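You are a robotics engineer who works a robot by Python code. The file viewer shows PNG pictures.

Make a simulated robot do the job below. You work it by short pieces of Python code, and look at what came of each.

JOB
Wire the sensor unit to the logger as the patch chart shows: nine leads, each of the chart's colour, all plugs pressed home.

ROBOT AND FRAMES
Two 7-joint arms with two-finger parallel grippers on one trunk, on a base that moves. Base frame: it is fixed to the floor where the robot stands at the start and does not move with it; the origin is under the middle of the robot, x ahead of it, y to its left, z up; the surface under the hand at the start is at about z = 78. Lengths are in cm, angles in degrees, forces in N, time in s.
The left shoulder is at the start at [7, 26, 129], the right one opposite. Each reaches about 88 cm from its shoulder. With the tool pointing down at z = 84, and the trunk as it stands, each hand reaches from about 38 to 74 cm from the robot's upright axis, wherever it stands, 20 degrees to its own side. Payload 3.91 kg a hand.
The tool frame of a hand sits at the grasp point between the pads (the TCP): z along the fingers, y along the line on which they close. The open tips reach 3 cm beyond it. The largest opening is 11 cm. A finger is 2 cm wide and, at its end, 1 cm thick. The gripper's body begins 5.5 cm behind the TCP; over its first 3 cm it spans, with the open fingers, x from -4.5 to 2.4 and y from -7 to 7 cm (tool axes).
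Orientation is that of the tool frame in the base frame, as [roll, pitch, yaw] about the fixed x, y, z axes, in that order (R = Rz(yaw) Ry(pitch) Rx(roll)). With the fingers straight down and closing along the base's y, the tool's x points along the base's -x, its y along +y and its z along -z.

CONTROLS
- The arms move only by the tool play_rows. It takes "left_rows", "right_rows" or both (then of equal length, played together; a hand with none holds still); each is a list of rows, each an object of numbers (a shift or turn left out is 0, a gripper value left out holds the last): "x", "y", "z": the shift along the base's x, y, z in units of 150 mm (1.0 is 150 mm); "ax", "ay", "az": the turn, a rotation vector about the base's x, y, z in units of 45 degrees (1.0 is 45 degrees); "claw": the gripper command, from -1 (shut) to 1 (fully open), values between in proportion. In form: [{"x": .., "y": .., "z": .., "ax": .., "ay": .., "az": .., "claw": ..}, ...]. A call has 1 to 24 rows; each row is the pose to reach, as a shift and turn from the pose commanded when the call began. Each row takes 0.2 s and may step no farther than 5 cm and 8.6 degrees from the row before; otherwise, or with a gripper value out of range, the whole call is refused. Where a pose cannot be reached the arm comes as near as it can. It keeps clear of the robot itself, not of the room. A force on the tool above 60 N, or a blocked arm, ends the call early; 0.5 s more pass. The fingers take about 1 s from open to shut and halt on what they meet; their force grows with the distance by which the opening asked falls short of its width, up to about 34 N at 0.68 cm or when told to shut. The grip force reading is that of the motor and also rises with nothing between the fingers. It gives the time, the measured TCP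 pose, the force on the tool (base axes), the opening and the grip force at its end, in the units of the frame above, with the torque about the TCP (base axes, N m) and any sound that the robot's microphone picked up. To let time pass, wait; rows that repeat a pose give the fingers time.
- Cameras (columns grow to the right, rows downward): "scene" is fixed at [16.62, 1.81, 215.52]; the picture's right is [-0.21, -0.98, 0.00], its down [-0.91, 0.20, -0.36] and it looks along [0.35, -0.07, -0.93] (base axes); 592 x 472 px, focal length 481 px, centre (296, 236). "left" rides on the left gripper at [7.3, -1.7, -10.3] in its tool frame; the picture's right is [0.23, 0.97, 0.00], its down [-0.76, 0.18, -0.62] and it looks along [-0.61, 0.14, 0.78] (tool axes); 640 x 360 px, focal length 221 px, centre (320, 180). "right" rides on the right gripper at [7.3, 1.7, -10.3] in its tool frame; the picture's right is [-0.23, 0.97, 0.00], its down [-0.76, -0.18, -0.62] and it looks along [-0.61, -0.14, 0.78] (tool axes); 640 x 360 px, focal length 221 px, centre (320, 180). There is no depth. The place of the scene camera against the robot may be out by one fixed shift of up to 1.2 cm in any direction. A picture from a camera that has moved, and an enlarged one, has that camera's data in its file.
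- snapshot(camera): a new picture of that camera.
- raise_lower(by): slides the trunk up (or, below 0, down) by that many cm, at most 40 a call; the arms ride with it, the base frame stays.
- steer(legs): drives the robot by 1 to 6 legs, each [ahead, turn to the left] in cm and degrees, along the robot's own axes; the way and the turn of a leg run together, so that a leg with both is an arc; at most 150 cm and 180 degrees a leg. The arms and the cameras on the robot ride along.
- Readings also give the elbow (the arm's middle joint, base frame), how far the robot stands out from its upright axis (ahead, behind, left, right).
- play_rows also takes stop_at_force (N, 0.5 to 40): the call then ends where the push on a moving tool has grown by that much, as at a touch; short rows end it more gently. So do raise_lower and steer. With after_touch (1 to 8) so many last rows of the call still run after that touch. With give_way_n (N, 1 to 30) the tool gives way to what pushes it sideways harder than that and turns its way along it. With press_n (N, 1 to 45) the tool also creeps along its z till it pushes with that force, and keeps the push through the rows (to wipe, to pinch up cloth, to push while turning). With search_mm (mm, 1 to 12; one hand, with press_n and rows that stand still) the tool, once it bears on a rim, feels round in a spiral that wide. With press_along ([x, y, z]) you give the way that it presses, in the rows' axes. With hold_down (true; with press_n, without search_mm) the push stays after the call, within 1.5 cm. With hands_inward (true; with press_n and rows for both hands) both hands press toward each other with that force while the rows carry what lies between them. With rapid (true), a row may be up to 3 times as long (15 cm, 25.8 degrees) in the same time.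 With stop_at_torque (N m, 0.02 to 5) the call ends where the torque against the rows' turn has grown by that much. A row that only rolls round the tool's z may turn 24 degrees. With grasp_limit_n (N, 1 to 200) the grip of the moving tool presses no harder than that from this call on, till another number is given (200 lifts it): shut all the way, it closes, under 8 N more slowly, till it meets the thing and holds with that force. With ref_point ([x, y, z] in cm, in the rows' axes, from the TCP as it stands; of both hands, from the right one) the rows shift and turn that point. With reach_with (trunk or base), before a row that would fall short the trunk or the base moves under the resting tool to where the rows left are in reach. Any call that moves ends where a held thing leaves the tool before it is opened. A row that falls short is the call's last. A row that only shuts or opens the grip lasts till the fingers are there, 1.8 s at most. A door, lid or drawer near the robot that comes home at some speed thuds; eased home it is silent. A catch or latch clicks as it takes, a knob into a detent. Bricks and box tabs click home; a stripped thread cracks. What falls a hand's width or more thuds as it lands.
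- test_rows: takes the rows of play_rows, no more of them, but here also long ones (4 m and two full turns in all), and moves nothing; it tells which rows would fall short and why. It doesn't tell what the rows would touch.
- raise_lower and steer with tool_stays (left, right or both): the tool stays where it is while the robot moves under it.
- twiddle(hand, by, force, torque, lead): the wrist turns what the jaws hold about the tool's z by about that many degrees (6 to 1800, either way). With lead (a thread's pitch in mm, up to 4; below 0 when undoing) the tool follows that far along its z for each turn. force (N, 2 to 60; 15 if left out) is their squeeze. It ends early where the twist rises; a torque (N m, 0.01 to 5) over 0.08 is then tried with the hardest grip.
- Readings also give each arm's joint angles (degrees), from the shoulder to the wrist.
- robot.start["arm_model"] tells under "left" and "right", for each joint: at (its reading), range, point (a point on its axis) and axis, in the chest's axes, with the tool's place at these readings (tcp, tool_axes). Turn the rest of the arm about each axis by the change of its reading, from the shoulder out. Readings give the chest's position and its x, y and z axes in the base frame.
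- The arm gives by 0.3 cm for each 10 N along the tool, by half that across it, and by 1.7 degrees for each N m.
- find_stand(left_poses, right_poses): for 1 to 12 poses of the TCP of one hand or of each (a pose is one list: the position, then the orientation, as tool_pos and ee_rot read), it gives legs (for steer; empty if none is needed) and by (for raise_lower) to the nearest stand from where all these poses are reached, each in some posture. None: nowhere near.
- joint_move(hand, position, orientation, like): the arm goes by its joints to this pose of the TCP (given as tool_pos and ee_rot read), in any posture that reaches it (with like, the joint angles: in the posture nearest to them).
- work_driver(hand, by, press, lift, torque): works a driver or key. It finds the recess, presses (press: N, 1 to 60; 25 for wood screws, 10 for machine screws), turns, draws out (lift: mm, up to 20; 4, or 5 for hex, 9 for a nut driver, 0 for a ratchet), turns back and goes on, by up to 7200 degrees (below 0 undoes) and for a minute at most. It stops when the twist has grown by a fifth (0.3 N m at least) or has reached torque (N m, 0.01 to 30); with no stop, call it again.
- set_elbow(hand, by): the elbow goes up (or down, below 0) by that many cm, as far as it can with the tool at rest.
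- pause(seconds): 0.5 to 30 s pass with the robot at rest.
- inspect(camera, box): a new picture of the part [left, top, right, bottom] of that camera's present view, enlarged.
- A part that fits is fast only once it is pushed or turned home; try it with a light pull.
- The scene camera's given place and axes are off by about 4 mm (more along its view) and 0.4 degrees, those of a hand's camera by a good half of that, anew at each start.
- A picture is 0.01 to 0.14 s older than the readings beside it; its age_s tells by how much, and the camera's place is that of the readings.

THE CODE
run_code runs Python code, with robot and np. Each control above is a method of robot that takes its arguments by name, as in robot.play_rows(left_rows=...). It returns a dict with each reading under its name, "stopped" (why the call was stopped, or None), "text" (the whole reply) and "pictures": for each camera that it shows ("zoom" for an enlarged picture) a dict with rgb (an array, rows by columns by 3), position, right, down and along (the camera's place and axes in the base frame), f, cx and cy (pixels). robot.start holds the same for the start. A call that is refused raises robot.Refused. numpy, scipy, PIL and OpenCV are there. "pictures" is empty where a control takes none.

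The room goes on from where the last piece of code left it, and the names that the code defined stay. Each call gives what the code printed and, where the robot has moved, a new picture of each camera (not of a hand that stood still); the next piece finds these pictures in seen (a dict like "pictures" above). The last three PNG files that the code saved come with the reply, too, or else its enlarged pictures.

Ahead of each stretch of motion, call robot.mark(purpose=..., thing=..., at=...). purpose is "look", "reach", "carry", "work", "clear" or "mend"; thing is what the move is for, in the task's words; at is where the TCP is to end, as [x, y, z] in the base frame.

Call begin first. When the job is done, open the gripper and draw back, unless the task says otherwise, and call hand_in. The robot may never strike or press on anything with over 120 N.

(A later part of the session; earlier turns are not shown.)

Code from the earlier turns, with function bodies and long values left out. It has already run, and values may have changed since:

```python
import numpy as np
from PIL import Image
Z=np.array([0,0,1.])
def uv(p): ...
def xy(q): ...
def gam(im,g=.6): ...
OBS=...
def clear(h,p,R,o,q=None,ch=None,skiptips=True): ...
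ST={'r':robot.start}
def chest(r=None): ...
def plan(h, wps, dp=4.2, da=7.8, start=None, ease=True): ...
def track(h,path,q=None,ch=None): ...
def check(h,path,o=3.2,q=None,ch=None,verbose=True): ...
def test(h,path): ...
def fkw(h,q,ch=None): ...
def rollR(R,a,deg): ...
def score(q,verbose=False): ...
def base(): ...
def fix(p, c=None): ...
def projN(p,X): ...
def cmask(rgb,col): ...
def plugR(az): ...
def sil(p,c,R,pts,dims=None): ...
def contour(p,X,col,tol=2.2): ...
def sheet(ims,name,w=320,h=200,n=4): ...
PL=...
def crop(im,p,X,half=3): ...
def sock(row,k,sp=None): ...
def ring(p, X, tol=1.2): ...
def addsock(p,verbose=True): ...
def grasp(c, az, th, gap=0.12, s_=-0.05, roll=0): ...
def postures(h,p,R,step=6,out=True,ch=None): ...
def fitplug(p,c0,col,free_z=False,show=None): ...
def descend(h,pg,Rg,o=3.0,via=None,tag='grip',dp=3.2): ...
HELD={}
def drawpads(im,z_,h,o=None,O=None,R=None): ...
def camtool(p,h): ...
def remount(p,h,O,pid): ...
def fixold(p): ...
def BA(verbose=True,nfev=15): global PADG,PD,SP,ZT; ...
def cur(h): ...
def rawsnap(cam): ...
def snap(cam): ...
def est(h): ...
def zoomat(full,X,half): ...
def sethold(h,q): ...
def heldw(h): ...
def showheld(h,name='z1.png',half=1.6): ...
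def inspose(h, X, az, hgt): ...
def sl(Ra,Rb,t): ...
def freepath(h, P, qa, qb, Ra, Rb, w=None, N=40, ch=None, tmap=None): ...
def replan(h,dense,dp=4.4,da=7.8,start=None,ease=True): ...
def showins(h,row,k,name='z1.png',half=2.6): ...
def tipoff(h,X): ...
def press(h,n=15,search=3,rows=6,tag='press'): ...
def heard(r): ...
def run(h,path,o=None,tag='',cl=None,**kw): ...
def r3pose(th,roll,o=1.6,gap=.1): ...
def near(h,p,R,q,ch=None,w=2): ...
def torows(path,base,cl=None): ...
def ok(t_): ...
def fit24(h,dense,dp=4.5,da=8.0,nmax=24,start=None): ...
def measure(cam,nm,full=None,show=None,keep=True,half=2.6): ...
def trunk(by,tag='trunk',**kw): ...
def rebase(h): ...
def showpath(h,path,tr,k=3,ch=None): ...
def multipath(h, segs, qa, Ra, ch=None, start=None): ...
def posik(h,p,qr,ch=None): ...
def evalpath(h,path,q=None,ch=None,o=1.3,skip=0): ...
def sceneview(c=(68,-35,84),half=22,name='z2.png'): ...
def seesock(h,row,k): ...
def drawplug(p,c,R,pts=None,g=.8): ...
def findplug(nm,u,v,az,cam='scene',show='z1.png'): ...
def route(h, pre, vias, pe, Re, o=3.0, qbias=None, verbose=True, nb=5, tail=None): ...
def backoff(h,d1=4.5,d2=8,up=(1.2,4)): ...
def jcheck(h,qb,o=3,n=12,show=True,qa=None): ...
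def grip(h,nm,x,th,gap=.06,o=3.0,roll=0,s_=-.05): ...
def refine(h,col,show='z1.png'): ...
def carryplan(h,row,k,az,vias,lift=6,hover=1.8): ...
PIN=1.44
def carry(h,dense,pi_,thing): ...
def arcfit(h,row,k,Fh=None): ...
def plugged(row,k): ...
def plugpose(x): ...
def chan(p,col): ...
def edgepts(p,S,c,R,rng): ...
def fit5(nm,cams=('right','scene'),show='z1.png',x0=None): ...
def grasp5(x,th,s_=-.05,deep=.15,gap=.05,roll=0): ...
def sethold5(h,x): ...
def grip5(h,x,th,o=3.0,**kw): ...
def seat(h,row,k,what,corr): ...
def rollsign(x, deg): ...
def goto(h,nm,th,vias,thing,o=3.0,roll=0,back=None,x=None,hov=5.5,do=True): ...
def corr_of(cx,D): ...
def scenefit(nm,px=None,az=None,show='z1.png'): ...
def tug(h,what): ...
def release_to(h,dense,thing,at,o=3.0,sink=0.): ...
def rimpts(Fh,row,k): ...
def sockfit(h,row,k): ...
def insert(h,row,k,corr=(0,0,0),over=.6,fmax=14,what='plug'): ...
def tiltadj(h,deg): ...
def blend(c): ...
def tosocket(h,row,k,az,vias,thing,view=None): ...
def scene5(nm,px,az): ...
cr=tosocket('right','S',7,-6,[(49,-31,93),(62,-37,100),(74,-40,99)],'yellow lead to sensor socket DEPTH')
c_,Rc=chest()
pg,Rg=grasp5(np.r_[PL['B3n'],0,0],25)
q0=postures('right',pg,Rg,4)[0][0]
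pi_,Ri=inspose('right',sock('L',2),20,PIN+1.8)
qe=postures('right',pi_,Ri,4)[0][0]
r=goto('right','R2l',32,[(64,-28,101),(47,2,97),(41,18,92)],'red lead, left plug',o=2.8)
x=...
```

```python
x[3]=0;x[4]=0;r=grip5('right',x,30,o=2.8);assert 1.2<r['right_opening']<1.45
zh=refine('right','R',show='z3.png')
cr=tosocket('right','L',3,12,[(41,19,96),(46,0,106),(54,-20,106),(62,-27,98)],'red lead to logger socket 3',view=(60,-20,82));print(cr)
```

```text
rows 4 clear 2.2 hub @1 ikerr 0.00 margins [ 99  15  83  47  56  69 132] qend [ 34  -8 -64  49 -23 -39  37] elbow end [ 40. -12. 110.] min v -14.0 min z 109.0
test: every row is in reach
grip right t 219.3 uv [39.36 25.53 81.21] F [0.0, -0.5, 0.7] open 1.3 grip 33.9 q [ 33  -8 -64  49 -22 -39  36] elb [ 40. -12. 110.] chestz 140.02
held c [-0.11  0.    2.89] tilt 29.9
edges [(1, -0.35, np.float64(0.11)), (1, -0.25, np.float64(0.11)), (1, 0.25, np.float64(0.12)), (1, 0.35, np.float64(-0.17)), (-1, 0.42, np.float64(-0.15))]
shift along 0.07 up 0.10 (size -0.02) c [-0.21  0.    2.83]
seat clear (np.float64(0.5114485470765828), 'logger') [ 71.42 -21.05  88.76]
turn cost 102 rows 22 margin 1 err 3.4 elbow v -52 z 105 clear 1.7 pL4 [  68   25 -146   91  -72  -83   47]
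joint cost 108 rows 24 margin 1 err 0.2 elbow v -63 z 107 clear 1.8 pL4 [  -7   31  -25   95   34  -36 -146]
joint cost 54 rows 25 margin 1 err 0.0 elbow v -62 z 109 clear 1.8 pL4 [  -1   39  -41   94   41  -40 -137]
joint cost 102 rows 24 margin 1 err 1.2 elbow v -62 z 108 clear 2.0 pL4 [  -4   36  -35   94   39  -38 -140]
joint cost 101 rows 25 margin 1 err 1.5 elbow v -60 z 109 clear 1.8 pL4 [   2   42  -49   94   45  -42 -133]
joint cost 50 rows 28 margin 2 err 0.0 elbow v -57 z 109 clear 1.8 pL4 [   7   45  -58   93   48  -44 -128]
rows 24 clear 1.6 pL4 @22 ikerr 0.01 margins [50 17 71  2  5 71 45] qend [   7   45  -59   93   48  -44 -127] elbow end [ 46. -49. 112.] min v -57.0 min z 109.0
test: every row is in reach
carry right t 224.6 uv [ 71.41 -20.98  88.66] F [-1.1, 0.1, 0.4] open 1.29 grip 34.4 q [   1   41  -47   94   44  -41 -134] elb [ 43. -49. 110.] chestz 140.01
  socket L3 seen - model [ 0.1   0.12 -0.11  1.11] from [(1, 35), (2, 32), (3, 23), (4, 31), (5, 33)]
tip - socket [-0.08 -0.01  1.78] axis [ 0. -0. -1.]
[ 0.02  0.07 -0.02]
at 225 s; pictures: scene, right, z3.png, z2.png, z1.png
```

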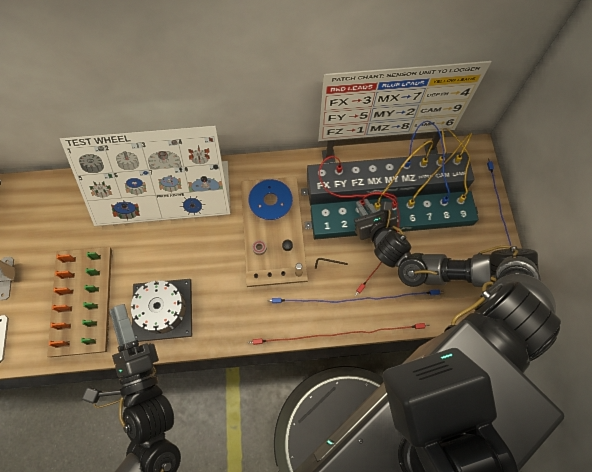

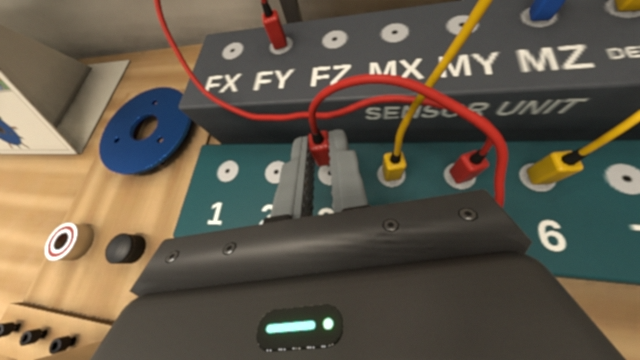

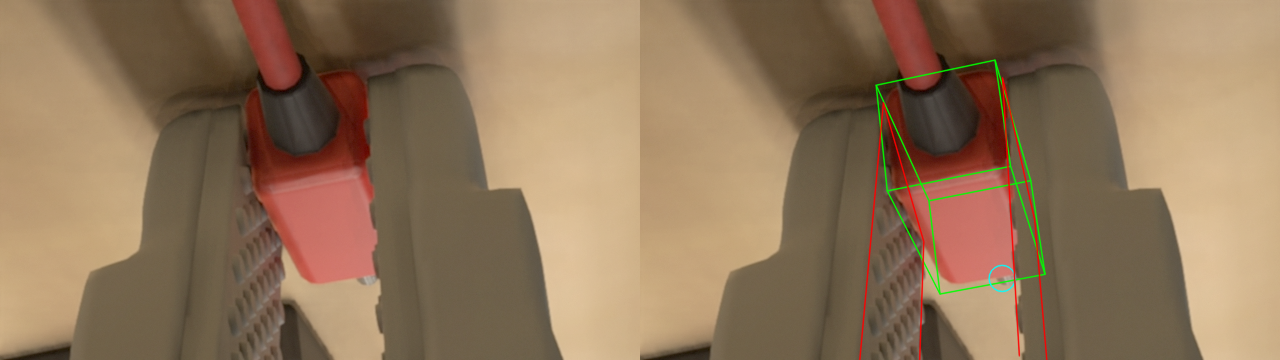

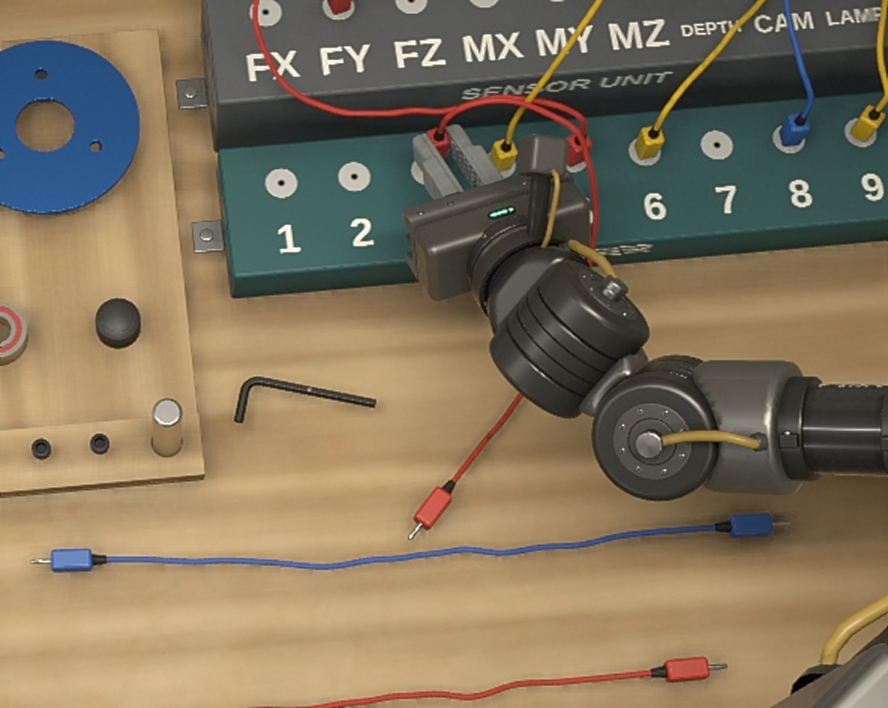

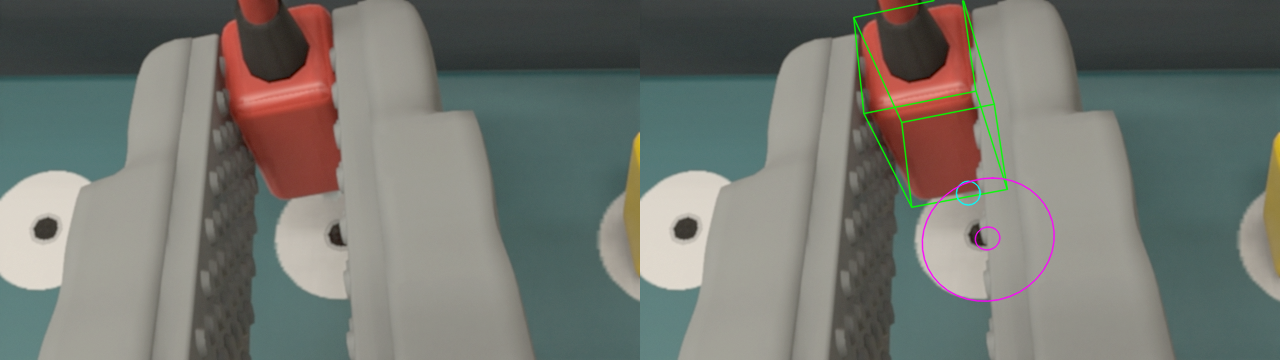

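```python
done=seat('right','L',3,'red plug',(.02,.1,-.02))
if done:
    x=scene5('R2r',(361,289),130)
    r=goto('right','R2r',30,[(57,-21,92)],'red lead, free plug',o=2.8,x=x)
    if r: plugged('L',3);x=fit5('R2r',x0=x)
```

```text
insert right t 227.8 uv [ 71.35 -21.    85.77] F [0.3, -0.6, 1.6] open 1.29 grip 33.8 q [   2   38  -47   87   43  -36 -132] elb [ 42. -47. 109.] chestz 139.92
  STOPPED: stopped in row 12 (right hand): the force on the tool changed by as much as was asked; the commanded pose now lies on the row's line, as far along as the tool got
   ['heard: snap']
  off target by [-0.18 -0.06  0.85] 0.5
   []
tip [-0.06 -0.06 -1.24] torque [0.07, -0.02, 0.01]
tug right t 228.7 uv [ 71.37 -20.99  85.79] F [-1.2, -0.5, -1.5] open 1.29 grip 34.3 q [   2   38  -47   87   43  -37 -132] elb [ 43. -47. 109.] chestz 139.97
  rose by 0.13 asked 0.28
plug scene [ 50.33 -18.04 135.67] med res 0.017
R2r u v az pitch roll [ 50.28 -18.01 135.87  -2.32   2.05] z 0.73 scene off [-0.  0.] res [np.float64(0.004)] [45]
grasp clear (np.float64(2.998245270634257), 'table')
turn cost 95 rows 17 margin 1 err 2.9 elbow v -52 z 102 clear 8.5 logger [   8  -22   53  103  -10 -114 -139]
joint cost 22 rows 21 margin 21 err 0.0 elbow v -58 z 109 clear 6.9 wall [ 23  55 -56  98 -59  -6  12]
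joint cost 22 rows 21 margin 21 err 0.0 elbow v -59 z 110 clear 6.7 wall [ 24  55 -57  98 -59  -6  12]
test: every row is in reach
test: every row is in reach
next right t 233.8 uv [ 51.57 -19.2   86.66] F [-0.5, 0.9, -0.2] open 2.75 grip 0.1 q [ 23  55 -55  98 -60  -6  12] elb [ 53. -49. 118.] chestz 139.98
R2r u v az pitch roll [ 50.24 -18.09 135.79  -0.5    0.02] z 0.67 scene off [0.05 0.08] res [np.float64(0.013), np.float64(0.023)] [43, 44]
at 234 s; pictures: scene, right, z1.png
```

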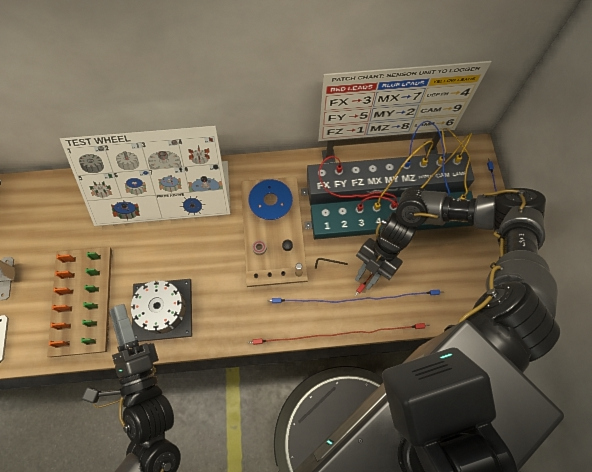

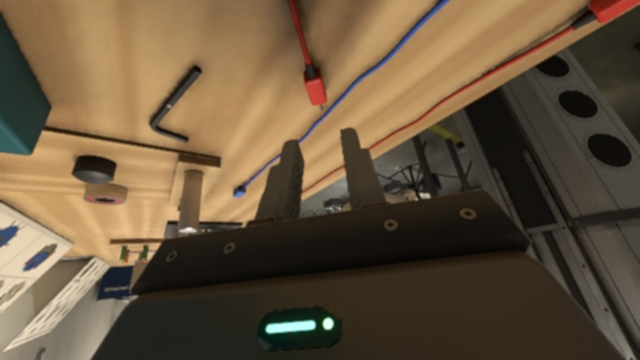

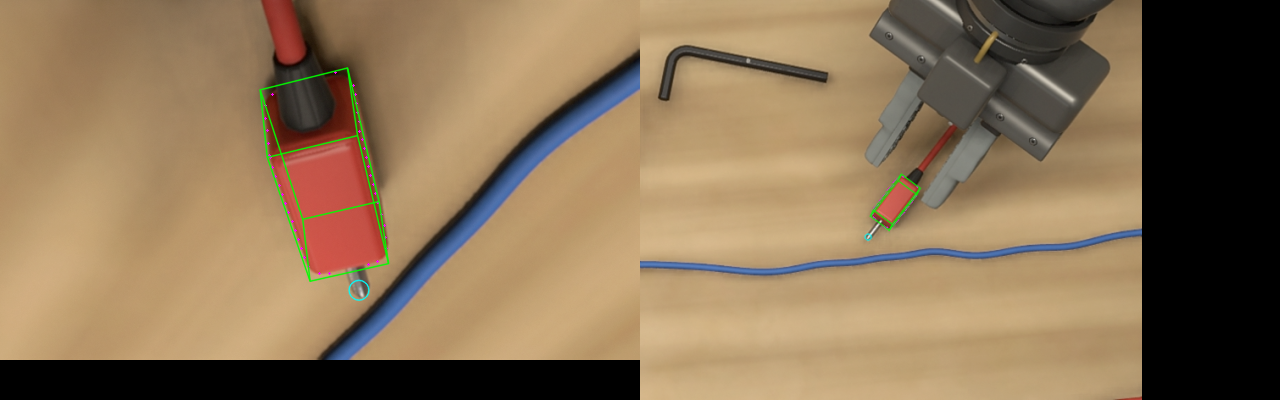

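```python
x[3]=0;x[4]=0;r=grip5('right',x,30,o=2.8);assert 1.2<r['right_opening']<1.45
zh=refine('right','R',show='z3.png')
cr=tosocket('right','S',1,22,[(54,-20,92),(64,-21,99),(74,-16.5,96)],'red lead to sensor socket FX');print(cr)
```

```text
rows 4 clear 3.0 table @3 ikerr 0.01 margins [ 87  73  89  48  25 109 162] qend [ 21  50 -58  87 -55  -5   3] elbow end [ 52. -47. 116.] min v -48.0 min z 116.0
test: every row is in reach
grip right t 236.0 uv [ 51.35 -19.11  81.17] F [-0.2, 0.4, 0.4] open 1.27 grip 34.0 q [ 21  50 -58  87 -55  -5   3] elb [ 53. -47. 116.] chestz 139.98
held c [-0.09  0.    2.83] tilt 30.2
edges [(1, -0.35, np.float64(0.26)), (1, -0.25, np.float64(0.22)), (1, 0.25, np.float64(0.05)), (1, 0.35, np.float64(-0.18)), (-1, 0.42, np.float64(0.13))]
shift along -0.03 up -0.01 (size 0.09) c [-0.06  0.    2.82]
seat clear (np.float64(0.368316870815832), 'sensor') [ 82.97 -11.11  92.63]
turn cost 27 rows 16 margin 10 err 0.0 elbow v -50 z 117 clear 1.8 pS2 [  37   46  -77   78   18  -41 -101]
joint cost 18 rows 18 margin 26 err 0.0 elbow v -57 z 115 clear 2.0 pS2 [  28   43  -59   79   16  -38 -113]
joint cost 18 rows 18 margin 27 err 0.0 elbow v -57 z 115 clear 2.0 pS2 [  27   43  -58   79   16  -38 -114]
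joint cost 17 rows 17 margin 26 err 0.0 elbow v -57 z 115 clear 1.9 pS2 [  29   44  -62   79   17  -39 -111]
joint cost 19 rows 19 margin 27 err 0.0 elbow v -57 z 114 clear 2.0 pS2 [  26   42  -55   79   16  -38 -116]
joint cost 19 rows 19 margin 27 err 0.0 elbow v -57 z 114 clear 2.0 pS2 [  25   42  -54   79   16  -38 -116]
rows 17 clear 1.9 pS2 @14 ikerr 0.01 margins [84 67 85 26 27 75 61] qend [  29   44  -62   79   17  -39 -111] elbow end [ 54. -42. 115.] min v -57.0 min z 115.0
test: every row is in reach
carry right t 239.8 uv [ 82.93 -10.88  92.48] F [0.7, 0.1, -0.3] open 1.27 grip 34.4 q [  31   44  -64   79   16  -39 -110] elb [ 55. -41. 116.] chestz 139.85
  socket S1 seen - model [ 0.12  0.1  -0.04  1.09] from [(1, 22), (2, 34), (3, 18)]
tip - socket [-0.07  0.1   1.66] axis [-0.01 -0.01 -1.  ]
[0.03 0.06 0.02]
at 240 s; pictures: scene, right, z3.png, z2.png, z1.png
```

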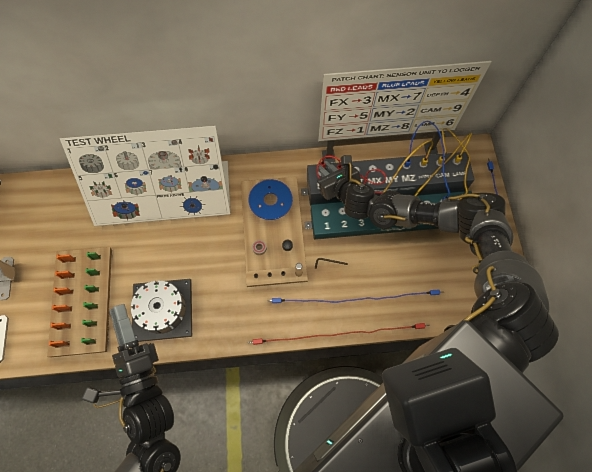

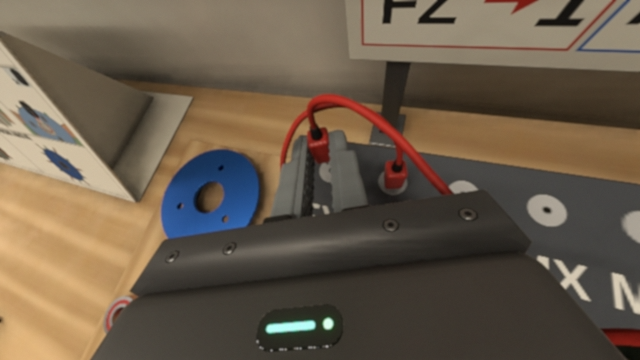

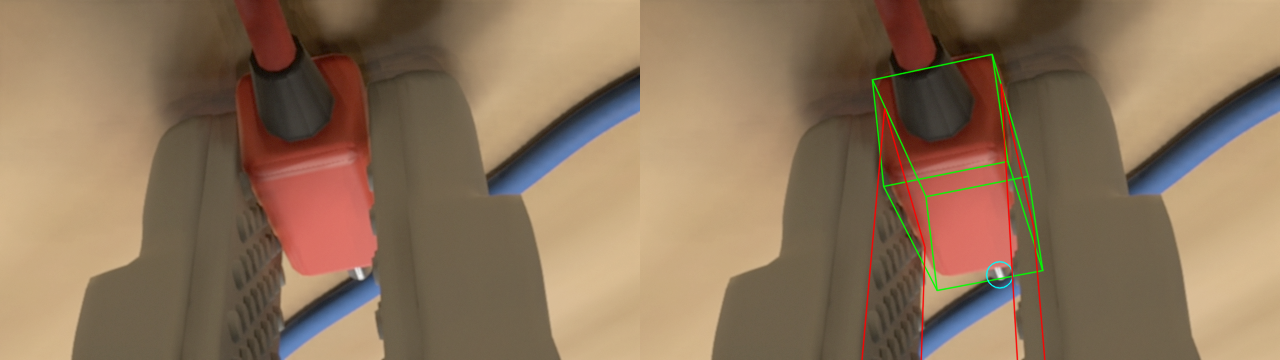

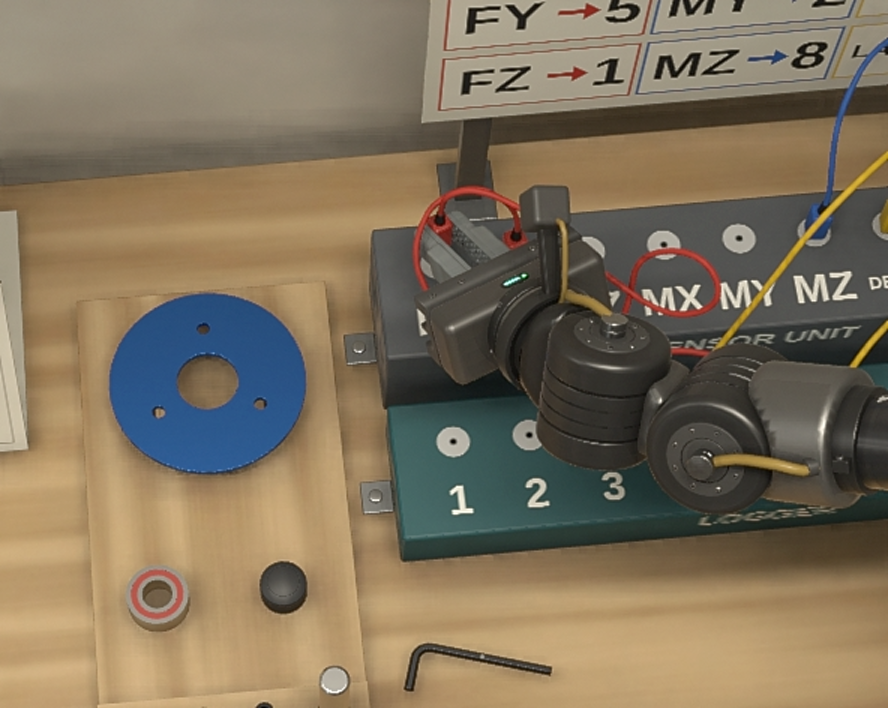

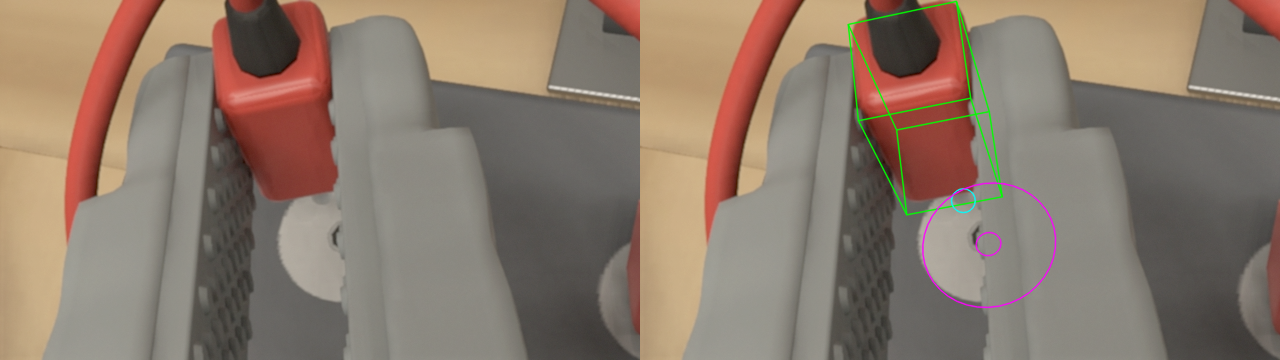

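```python
import inspect as _ins
print(cr)
refine('right','R',show='z3.png')
showins('right','S',1)
```

```text
[0.03 0.06 0.02]
edges [(1, -0.35, np.float64(-0.08)), (1, -0.25, np.float64(-0.09)), (1, 0.25, np.float64(-0.09)), (1, 0.35, np.float64(-0.19)), (-1, -0.42, np.float64(0.12)), (-1, 0.42, np.float64(0.11))]
shift along -0.05 up -0.09 (size 0.01) c [0.03 0.   2.87]
tip - socket [0.01 0.14 1.71] axis [-0.01 -0.01 -1.  ]
at 240 s; pictures: z3.png, z1.png
```

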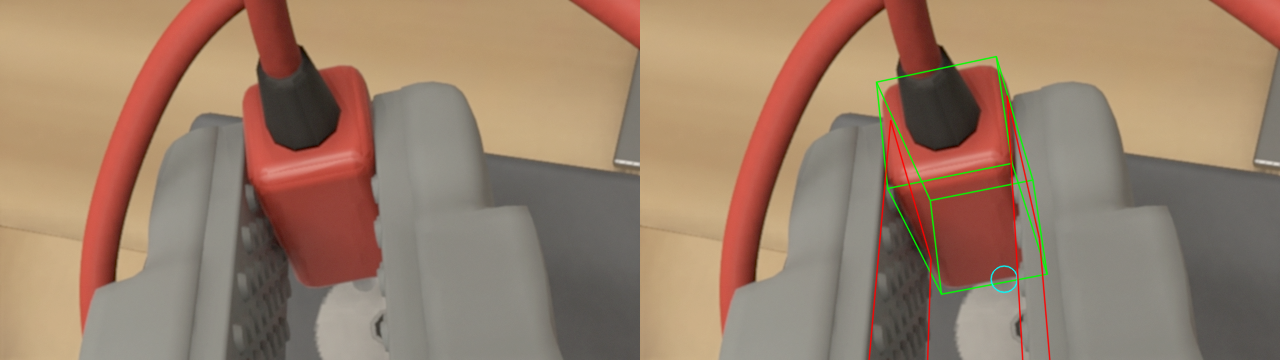

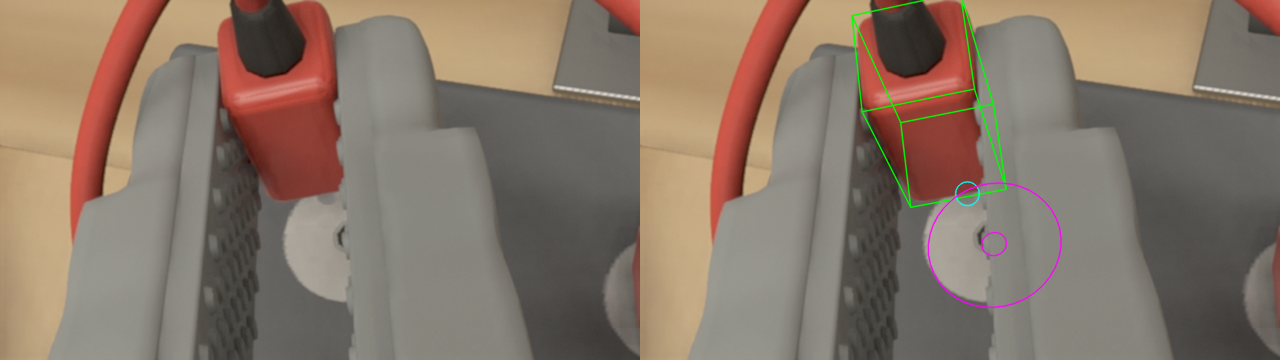

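```python
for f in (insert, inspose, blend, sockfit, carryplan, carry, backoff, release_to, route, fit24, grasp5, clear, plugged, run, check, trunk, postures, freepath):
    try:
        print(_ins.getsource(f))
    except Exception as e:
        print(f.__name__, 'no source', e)
okk=seat('right','S',1,'red plug',cr)
print(okk)
```

```text
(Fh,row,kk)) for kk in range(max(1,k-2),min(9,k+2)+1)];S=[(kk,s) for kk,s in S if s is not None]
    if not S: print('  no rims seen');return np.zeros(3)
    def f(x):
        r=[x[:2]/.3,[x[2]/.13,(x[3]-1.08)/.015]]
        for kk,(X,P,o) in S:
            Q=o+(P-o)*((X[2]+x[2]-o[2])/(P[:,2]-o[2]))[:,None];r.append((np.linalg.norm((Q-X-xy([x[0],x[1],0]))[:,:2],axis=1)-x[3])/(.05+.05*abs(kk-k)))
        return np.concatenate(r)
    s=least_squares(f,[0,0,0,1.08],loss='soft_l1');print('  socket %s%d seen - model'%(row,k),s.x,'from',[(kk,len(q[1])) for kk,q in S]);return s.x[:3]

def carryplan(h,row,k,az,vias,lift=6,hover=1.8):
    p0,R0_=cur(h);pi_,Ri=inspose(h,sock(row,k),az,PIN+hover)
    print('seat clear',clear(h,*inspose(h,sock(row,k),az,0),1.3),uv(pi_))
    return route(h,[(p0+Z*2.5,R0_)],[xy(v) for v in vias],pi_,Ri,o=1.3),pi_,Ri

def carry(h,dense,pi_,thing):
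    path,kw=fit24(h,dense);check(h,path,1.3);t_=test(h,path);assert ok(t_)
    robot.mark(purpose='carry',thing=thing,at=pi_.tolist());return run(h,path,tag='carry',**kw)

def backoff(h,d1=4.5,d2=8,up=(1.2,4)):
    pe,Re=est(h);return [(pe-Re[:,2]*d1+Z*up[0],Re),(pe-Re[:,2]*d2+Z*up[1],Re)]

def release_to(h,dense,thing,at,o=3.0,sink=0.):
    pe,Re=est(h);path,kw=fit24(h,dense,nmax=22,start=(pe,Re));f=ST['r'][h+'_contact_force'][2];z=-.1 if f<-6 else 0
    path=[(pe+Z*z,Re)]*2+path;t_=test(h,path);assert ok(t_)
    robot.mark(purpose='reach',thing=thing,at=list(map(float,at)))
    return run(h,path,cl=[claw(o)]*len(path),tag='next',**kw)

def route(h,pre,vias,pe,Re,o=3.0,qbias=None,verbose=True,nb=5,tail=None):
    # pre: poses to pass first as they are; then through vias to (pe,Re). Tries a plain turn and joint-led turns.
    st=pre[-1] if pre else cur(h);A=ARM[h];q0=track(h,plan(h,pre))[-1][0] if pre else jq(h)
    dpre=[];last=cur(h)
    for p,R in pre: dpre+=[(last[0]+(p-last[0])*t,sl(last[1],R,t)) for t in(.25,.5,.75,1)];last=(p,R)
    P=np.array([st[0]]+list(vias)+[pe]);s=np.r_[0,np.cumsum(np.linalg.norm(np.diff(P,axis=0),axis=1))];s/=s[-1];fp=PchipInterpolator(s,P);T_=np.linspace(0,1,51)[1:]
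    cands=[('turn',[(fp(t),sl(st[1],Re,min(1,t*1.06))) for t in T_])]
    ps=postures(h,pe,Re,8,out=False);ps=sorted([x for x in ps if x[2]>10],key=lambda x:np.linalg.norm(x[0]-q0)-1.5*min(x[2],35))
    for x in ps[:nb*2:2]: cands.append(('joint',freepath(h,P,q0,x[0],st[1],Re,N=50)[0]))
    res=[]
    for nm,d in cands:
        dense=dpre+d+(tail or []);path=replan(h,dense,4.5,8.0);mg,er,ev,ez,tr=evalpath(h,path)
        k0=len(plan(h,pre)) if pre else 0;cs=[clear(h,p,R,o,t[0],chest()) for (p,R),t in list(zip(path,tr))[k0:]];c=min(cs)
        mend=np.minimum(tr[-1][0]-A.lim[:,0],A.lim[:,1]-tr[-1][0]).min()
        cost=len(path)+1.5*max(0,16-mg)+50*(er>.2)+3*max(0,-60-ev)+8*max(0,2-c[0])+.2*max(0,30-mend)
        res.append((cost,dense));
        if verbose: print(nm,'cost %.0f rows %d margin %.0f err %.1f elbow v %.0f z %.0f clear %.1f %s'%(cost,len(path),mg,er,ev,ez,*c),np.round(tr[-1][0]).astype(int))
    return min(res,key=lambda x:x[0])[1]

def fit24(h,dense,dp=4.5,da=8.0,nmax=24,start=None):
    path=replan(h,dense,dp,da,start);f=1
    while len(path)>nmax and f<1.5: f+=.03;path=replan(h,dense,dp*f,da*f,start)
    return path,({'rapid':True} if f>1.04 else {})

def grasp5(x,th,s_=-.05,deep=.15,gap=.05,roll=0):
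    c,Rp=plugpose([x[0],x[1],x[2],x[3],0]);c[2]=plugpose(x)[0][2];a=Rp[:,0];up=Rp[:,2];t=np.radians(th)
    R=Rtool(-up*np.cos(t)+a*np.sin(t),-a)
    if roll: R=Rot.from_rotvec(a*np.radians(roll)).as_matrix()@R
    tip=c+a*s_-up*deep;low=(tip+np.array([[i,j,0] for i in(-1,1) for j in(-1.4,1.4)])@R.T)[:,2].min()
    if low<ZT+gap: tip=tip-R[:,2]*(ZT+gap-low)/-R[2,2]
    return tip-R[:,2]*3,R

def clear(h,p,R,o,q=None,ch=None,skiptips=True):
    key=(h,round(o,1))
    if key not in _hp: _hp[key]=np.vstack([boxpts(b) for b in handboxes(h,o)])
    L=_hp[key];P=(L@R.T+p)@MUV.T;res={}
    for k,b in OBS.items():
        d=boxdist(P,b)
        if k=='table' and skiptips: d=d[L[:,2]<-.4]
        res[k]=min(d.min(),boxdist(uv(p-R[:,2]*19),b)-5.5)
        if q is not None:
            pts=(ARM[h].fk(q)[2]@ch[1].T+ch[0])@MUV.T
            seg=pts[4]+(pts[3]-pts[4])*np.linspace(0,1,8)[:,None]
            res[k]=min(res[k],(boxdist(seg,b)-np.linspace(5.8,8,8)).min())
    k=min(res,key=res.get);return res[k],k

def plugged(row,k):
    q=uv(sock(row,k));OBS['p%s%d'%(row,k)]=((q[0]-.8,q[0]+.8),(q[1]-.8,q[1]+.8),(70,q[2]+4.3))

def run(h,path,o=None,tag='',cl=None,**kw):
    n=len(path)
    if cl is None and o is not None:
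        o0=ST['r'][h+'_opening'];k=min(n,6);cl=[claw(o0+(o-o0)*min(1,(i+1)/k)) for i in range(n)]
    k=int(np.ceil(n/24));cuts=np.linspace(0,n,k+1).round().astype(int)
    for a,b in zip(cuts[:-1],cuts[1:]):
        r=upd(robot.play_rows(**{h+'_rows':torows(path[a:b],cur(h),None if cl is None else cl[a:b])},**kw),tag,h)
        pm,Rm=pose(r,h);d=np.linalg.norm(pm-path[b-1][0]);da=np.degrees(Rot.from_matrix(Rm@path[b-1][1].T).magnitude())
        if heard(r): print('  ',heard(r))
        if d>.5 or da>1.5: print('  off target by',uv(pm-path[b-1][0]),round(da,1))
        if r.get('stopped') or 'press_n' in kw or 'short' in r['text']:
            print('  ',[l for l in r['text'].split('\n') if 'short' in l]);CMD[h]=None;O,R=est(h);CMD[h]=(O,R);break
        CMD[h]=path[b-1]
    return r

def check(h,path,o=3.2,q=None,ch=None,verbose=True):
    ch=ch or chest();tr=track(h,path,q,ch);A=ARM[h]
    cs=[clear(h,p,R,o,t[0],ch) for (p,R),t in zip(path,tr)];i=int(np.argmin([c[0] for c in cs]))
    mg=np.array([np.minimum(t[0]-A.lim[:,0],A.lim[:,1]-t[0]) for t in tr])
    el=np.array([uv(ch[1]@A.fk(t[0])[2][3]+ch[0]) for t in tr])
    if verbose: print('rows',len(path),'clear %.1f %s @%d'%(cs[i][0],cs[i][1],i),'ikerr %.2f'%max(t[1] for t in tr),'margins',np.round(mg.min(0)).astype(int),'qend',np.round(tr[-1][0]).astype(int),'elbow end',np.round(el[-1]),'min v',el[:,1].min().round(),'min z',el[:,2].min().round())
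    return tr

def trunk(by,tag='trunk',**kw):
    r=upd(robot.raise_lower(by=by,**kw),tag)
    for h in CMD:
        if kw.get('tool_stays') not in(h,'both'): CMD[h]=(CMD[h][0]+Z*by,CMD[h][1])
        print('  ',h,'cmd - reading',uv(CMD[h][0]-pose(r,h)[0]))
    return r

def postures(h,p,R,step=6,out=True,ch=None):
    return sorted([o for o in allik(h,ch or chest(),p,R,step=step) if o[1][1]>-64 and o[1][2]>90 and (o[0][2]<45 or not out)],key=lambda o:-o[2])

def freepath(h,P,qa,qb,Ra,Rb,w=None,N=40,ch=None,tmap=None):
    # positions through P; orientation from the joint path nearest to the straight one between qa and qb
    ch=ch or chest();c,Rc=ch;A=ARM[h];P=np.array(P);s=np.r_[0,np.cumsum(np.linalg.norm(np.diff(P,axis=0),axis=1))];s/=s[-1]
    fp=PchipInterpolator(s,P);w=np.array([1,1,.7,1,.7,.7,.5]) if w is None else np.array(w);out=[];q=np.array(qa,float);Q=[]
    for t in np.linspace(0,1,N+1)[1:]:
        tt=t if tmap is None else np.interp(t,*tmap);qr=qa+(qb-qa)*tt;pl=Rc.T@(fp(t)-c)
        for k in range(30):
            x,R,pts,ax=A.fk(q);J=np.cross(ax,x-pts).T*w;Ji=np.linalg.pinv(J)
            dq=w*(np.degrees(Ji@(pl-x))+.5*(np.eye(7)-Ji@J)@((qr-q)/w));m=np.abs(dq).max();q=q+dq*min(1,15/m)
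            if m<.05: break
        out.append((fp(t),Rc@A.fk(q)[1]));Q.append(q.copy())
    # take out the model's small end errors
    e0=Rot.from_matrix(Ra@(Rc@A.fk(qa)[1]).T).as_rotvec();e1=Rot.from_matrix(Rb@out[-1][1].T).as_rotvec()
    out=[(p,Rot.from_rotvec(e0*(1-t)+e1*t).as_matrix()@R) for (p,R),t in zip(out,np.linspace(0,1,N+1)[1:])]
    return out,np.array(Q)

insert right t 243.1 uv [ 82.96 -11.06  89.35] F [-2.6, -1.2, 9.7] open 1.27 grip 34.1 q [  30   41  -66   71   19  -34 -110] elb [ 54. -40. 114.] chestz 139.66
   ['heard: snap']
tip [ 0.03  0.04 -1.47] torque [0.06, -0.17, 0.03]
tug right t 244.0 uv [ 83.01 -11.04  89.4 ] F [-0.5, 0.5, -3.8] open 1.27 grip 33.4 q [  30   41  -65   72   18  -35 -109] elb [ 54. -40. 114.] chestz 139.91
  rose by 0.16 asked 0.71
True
at 244 s; pictures: scene, right
```

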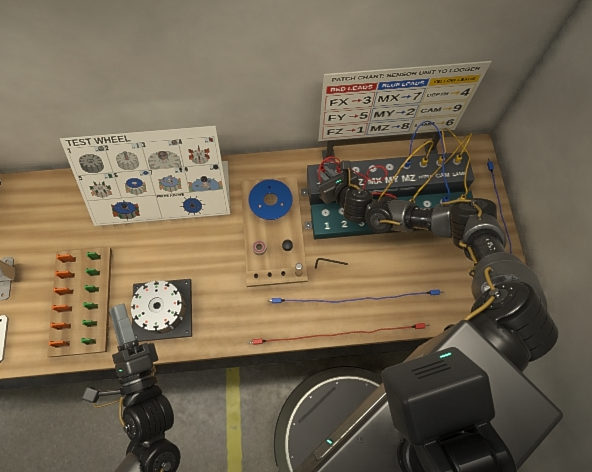

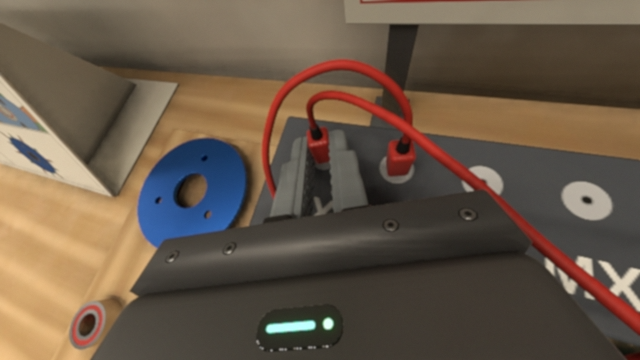

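```python
print(PL)
print(OBS)
sceneview((78,-20,85),20,'z2.png')
x=scenefit('R1l') if False else None
goto('right','R1l',25,[(66,-8,101),(50,2,97)],'red lead',o=2.8,do=False)
```

```text
{'Y1l': (np.float64(62.40885654600617), np.float64(-4.966584879939012), np.float64(87.69494527397299)), 'Y1r': (np.float64(63.977997832106006), np.float64(-54.80391727569897), np.float64(-89.99938000058947)), 'B1r': (np.float64(47.05476350763421), np.float64(-39.21041414778391), np.float64(-92.41568636322481)), 'B1l': (np.float64(49.05424807201342), np.float64(6.753199339133295), np.float64(82.40519841237051)), 'Y2r': (np.float64(44.34537782009315), np.float64(-28.765162630339915), np.float64(151.5622676463563)), 'Y2l': (np.float64(45.3648921814086), np.float64(16.061258830617682), np.float64(79.46184358182316)), 'R2r': (np.float64(50.27831383853277), np.float64(-18.009592838811304), np.float64(135.8714196294085)), 'R2l': (np.float64(39.56432840346816), np.float64(27.013216385350542), np.float64(87.791846757013)), 'B2l': (np.float64(44.580595241558875), np.float64(-20.684453990735076), np.float64(142.5849426796485)), 'B2r': (np.float64(46.26438733824547), np.float64(-59.95614189090135), np.float64(-76.29716161686554)), 'R1r': (np.float64(37.82308719820623), np.float64(-33.14412456539081), np.float64(-90.41897934213885)), 'R1l': (np.float64(37.81691487634266), np.float64(12.95953838558936), np.float64(89.7026551996951)), 'B3n': (np.float64(40.525257092209344), np.float64(-64.94449135030129), np.float64(178.0001038913015)), 'B3f': (np.float64(86.81611611267238), np.float64(-65.57239440790687), np.float64(-0.5738641831898196)), 'R3r': (np.float64(92.88590386910766), np.float64(-62.305148488622045), np.float64(-86.3193150951953)), 'Y3r': (np.float64(72.70777197740254), np.float64(21.263923230715175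), np.float64(-90.06766230439766)), 'Y3l': (np.float64(72.62345307890963), np.float64(67.53628511045692), np.float64(90.69361587794475)), 'R3b': (np.float64(53.19960138296429), np.float64(-30.797759849861343), np.float64(141.13236092492195)), 'Y3b': (np.float64(54.944622570394415), np.float64(-41.44955723977986), np.float64(-158.03417245821612))}
{'sensor': ((78.4, 88.1), (-56.0, -5.9), (70, 86.65)), 'logger': ((66.9, 76.7), (-56.0, -5.9), (70, 82.65)), 'chart': ((93.7, 95.2), (-52.6, -10.4), (90, 120.2)), 'postR': ((93.7, 95.6), (-49.3, -47.2), (70, 90)), 'postL': ((93.7, 95.6), (-15.8, -13.6), (70, 90)), 'wall': ((-100, 200), (-100, -73.3), (0, 300)), 'back': ((100, 120), (-100, 200), (0, 300)), 'table': ((34.4, 99), (-68.3, 150), (70, 78.22)), 'rod': ((54.5, 56.7), (-2, 0.3), (70, 87)), 'tray': ((52, 88), (-2.4, 15), (70, 79)), 'hub': ((42, 59), (30, 47), (70, 84)), 'fins': ((40, 70), (53, 71), (70, 84)), 'card0': ((77.2, 95), (18, 61), (70, 83.2)), 'card1': ((80.4, 95), (18, 61), (70, 88.2)), 'card2': ((83.60000000000001, 95), (18, 61), (70, 93.2)), 'card3': ((86.80000000000001, 95), (18, 61), (70, 98.2)), 'card4': ((90.0, 95), (18, 61), (70, 103.2)), 'pL9': ((72.9, 74.5), (-52.4, -50.8), (70, 87)), 'pL5': ((72.9, 74.5), (-31.7, -30.1), (70, 87)), 'pS2': ((np.float64(84.39342749791389), np.float64(85.99342749791388)), (np.float64(-16.189433894850797), np.float64(-14.589433894850796)), (70, np.float64(90.8693054774062))), 'pS8': ((np.float64(84.38464111314761), np.float64(85.9846411131476)), (np.float64(-47.282839072494816), np.float64(-45.68283907249482)), (70, np.float64(90.8693054774062))), 'knob': ((62.5, 67), (0, 4.5), (70, 81.5)), 'strip': ((52, 57), (-2.8, 15), (70, 81)), 'disc': ((72, 87), (-0.5, 13.5), (70, 81)), 'pL6': ((np.float64(72.91716436535334), np.float64(74.51716436535334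)), (np.float64(-36.907222080309296), np.float64(-35.3072220803093)), (70, np.float64(86.87367550884494))), 'pS9': ((np.float64(84.38317671568656), np.float64(85.98317671568655)), (np.float64(-52.465073268768826), np.float64(-50.86507326876883)), (70, np.float64(90.8693054774062))), 'pL8': ((np.float64(72.91423557043125), np.float64(74.51423557043124)), (np.float64(-47.271690472857294), np.float64(-45.6716904728573)), (70, np.float64(86.87367550884494))), 'pS6': ((np.float64(84.3875699080697), np.float64(85.98756990806969)), (np.float64(-36.91837067994681), np.float64(-35.31837067994682)), (70, np.float64(90.8693054774062))), 'pL4': ((np.float64(72.92009316027546), np.float64(74.52009316027545)), (np.float64(-26.54275368776128), np.float64(-24.94275368776128)), (70, np.float64(86.87367550884494))), 'pS7': ((np.float64(84.38610551060864), np.float64(85.98610551060864)), (np.float64(-42.10060487622081), np.float64(-40.50060487622081)), (70, np.float64(90.8693054774062))), 'pL3': ((np.float64(72.92155755773649), np.float64(74.52155755773649)), (np.float64(-21.360519491487274), np.float64(-19.760519491487273)), (70, np.float64(86.87367550884494)))}
grasp clear (np.float64(3.177646058034938), 'table')
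turn cost 49 rows 21 margin 1 err 0.0 elbow v -47 z 103 clear 7.6 rod [ -5 -22 -20  94  28 -74 -66]
joint cost 30 rows 22 margin 13 err 0.0 elbow v -48 z 102 clear 7.0 rod [ -2 -10 -25  95 -10 -76 -19]
joint cost 26 rows 22 margin 15 err 0.0 elbow v -48 z 102 clear 7.0 rod [  0  -8 -26  95 -19 -75  -9]
joint cost 24 rows 22 margin 18 err 0.0 elbow v -49 z 102 clear 7.0 rod [  2  -5 -28  94 -27 -74   2]
joint cost 24 rows 22 margin 21 err 0.0 elbow v -49 z 102 clear 7.0 rod [  5  -2 -31  94 -36 -73  14]
joint cost 23 rows 22 margin 21 err 0.0 elbow v -49 z 103 clear 7.0 rod [  9   1 -36  93 -43 -70  28]
test: every row is in reach
not moved
at 244 s; pictures: scene, z2.png
```

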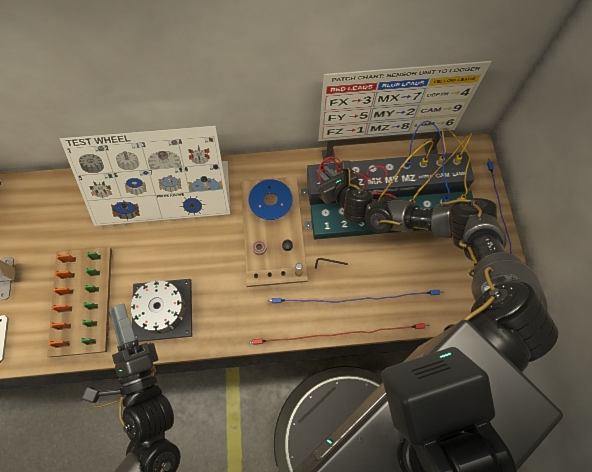

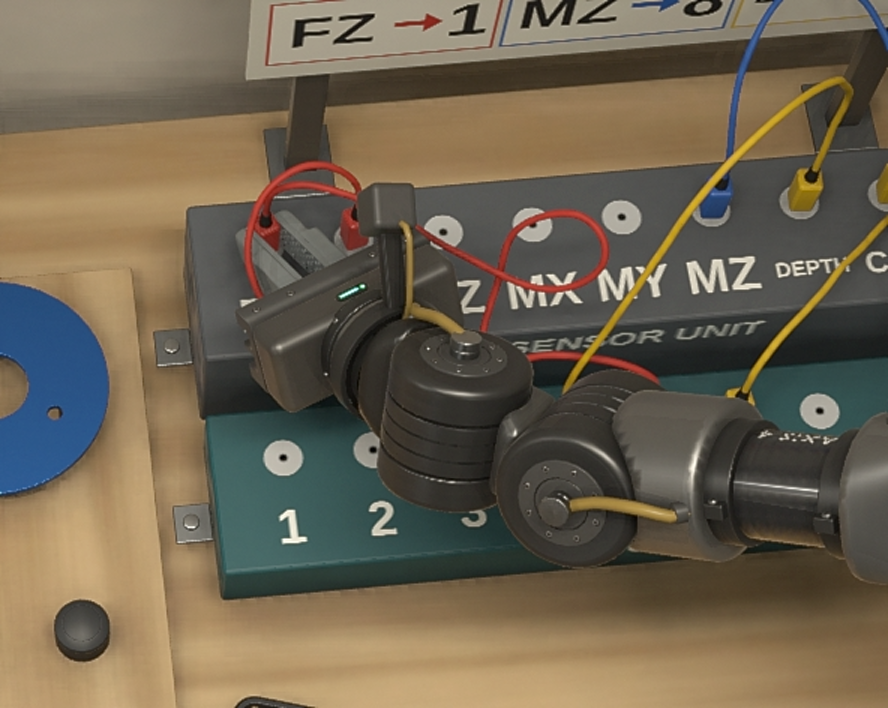

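```python
r=goto('right','R1l',25,[(66,-8,101),(50,2,97)],'red lead',o=2.8)
plugged('S',1)
x=fit5('R1l')
sceneview((78,-25,85),22,'z2.png')
```

```text
grasp clear (np.float64(3.177646058034938), 'table')
turn cost 49 rows 21 margin 1 err 0.0 elbow v -47 z 103 clear 7.6 rod [ -5 -22 -20  94  28 -74 -66]
joint cost 30 rows 22 margin 13 err 0.0 elbow v -48 z 102 clear 7.0 rod [ -2 -10 -25  95 -10 -76 -19]
joint cost 26 rows 22 margin 15 err 0.0 elbow v -48 z 102 clear 7.0 rod [  0  -8 -26  95 -19 -75  -9]
joint cost 24 rows 22 margin 18 err 0.0 elbow v -49 z 102 clear 7.0 rod [  2  -5 -28  94 -27 -74   2]
joint cost 24 rows 22 margin 21 err 0.0 elbow v -49 z 102 clear 7.0 rod [  5  -2 -31  94 -36 -73  14]
joint cost 23 rows 22 margin 21 err 0.0 elbow v -49 z 103 clear 7.0 rod [  9   1 -36  93 -43 -70  28]
test: every row is in reach
test: every row is in reach
next right t 246.7 uv [ 65.04  -8.37 100.15] F [-0.5, 0.3, 0.8] open 2.78 grip 0.0 q [ 20  53 -57 118   6 -56 -76] elb [ 52. -49. 117.] chestz 140.1
  STOPPED: stopped in row 11 (right hand): the force on the tool passed its limit at 62 N (the readings are from after the stop); the commanded pose is now the measured one
   ['heard: pop, pop']
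  off target by [ 27.23 -20.01  13.28] 104.1
   []
R1l u v az pitch roll [37.8  12.99 89.37  2.89 -0.35] z 0.72 scene off [-0. -0.] res [np.float64(0.036), np.float64(0.009)] [1, 46]
at 248 s; hardest force stop 62 N; pictures: scene, right, z1.png, z2.png
```

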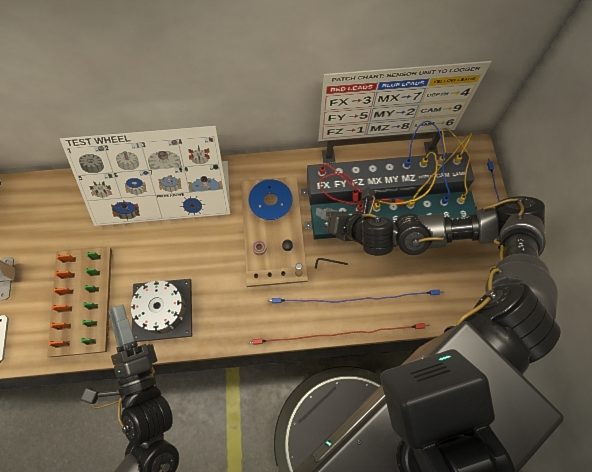

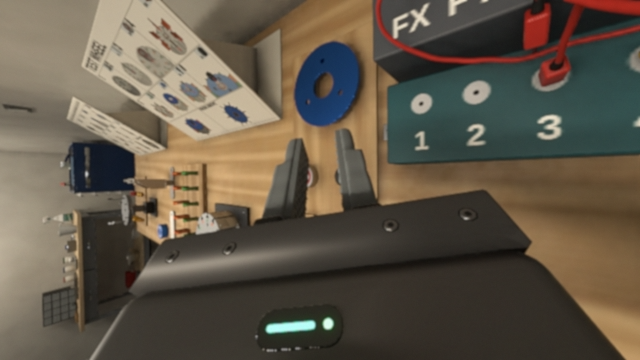

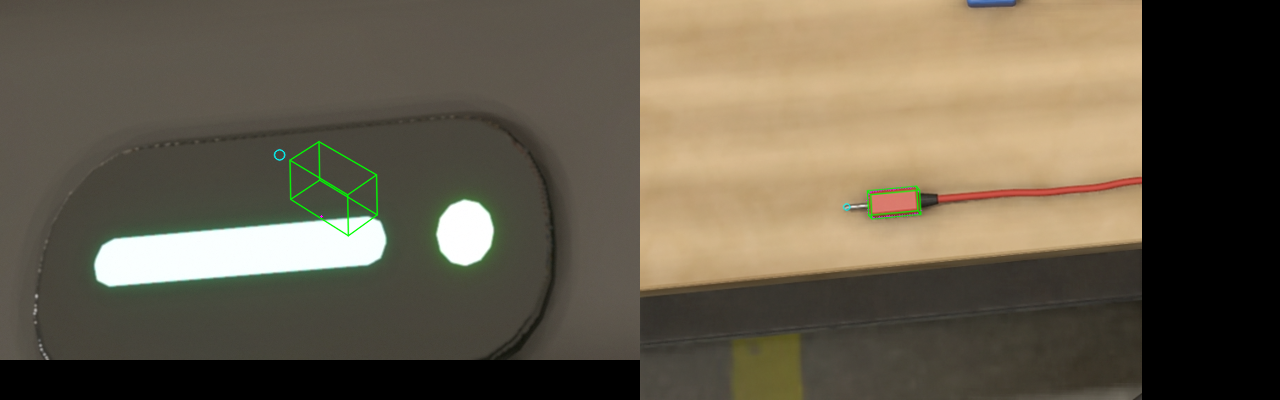

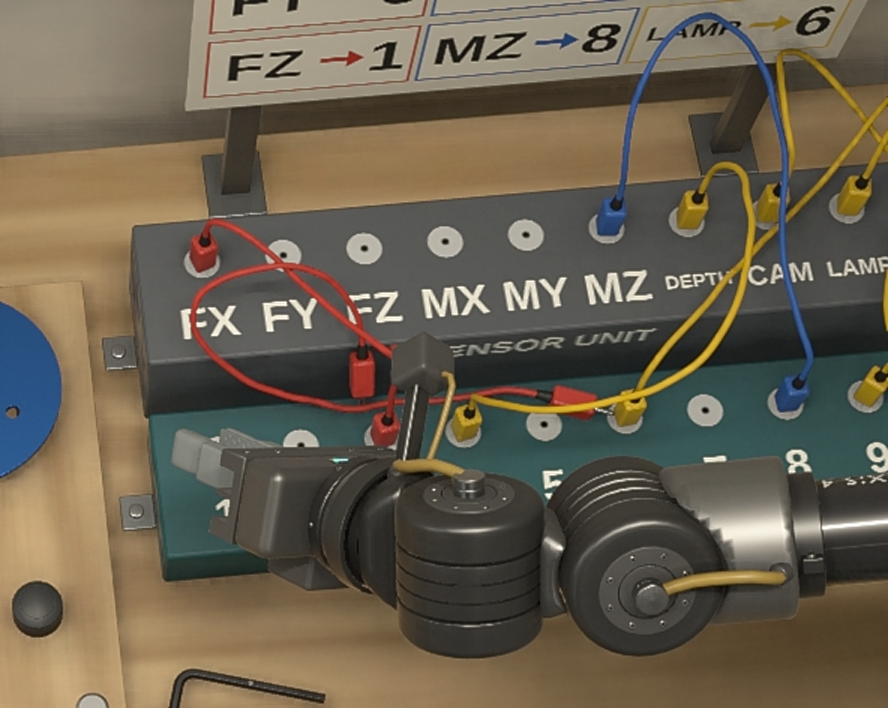

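```python
print(ST['r']['text'])
sceneview((78,-20,85),12,'z2.png')
sceneview((76,-32,84),9,'z3.png')
Fh=snap('right');z_=zoomat(Fh,xy((77,-20,85)),9)
print(z_ is None)
r_=robot.inspect(camera='right',box=[360,0,640,158]);Image.fromarray(gam(r_['pictures']['zoom']['rgb'],.75)).save('z1.png')
```

```text
clock: 246.7
left_tool_pos: [39.7, 32.86, 123.24]
left_ee_rot: [75.2, -25.5, 103.8]
left_contact_force: [-0.9, -0.1, -0.1]
left_ft_torque: [0.01, 0.0, -0.05]
left_opening: 2.96
left_finger_force: 0.1
left_joint angles: [51.7, 54.7, -98.7, 124.2, 61.4, -19.4, -78.1]
left_elbow: [-0.52, 45.25, 124.56]
right_tool_pos: [63.65, -15.79, 100.15]
right_ee_rot: [-140.6, -37.0, -21.1]
right_contact_force: [-0.5, 0.3, 0.8]
right_ft_torque: [-0.03, -0.01, -0.06]
right_opening: 2.78
right_finger_force: 0.0
right_joint angles: [19.9, 53.1, -57.1, 117.5, 6.1, -55.7, -75.6]
right_elbow: [46.1, -54.54, 117.47]
right joints allow a turn about the tool's z of: [300.0, -110.0]
trunk travel left (down, up): [-91.1, 2.9]
robot x, y, heading: [4.84, -15.47, 29.7]
stands out: [58.5, 28.4, 63.0, 61.8]
chest position: [3.53, -14.69, 140.1]
chest axes: [[0.8674, 0.4976, 0.0027], [-0.4976, 0.8674, -0.0079], [-0.0062, 0.0055, 1.0]]
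heard: pop, pop
stops so far: 1, the hardest at 62 N
stopped in row 11 (right hand): the force on the tool passed its limit at 62 N (the readings are from after the stop); the commanded pose is now the measured one
False
at 248 s; pictures: z2.png, z3.png, z1.png
```

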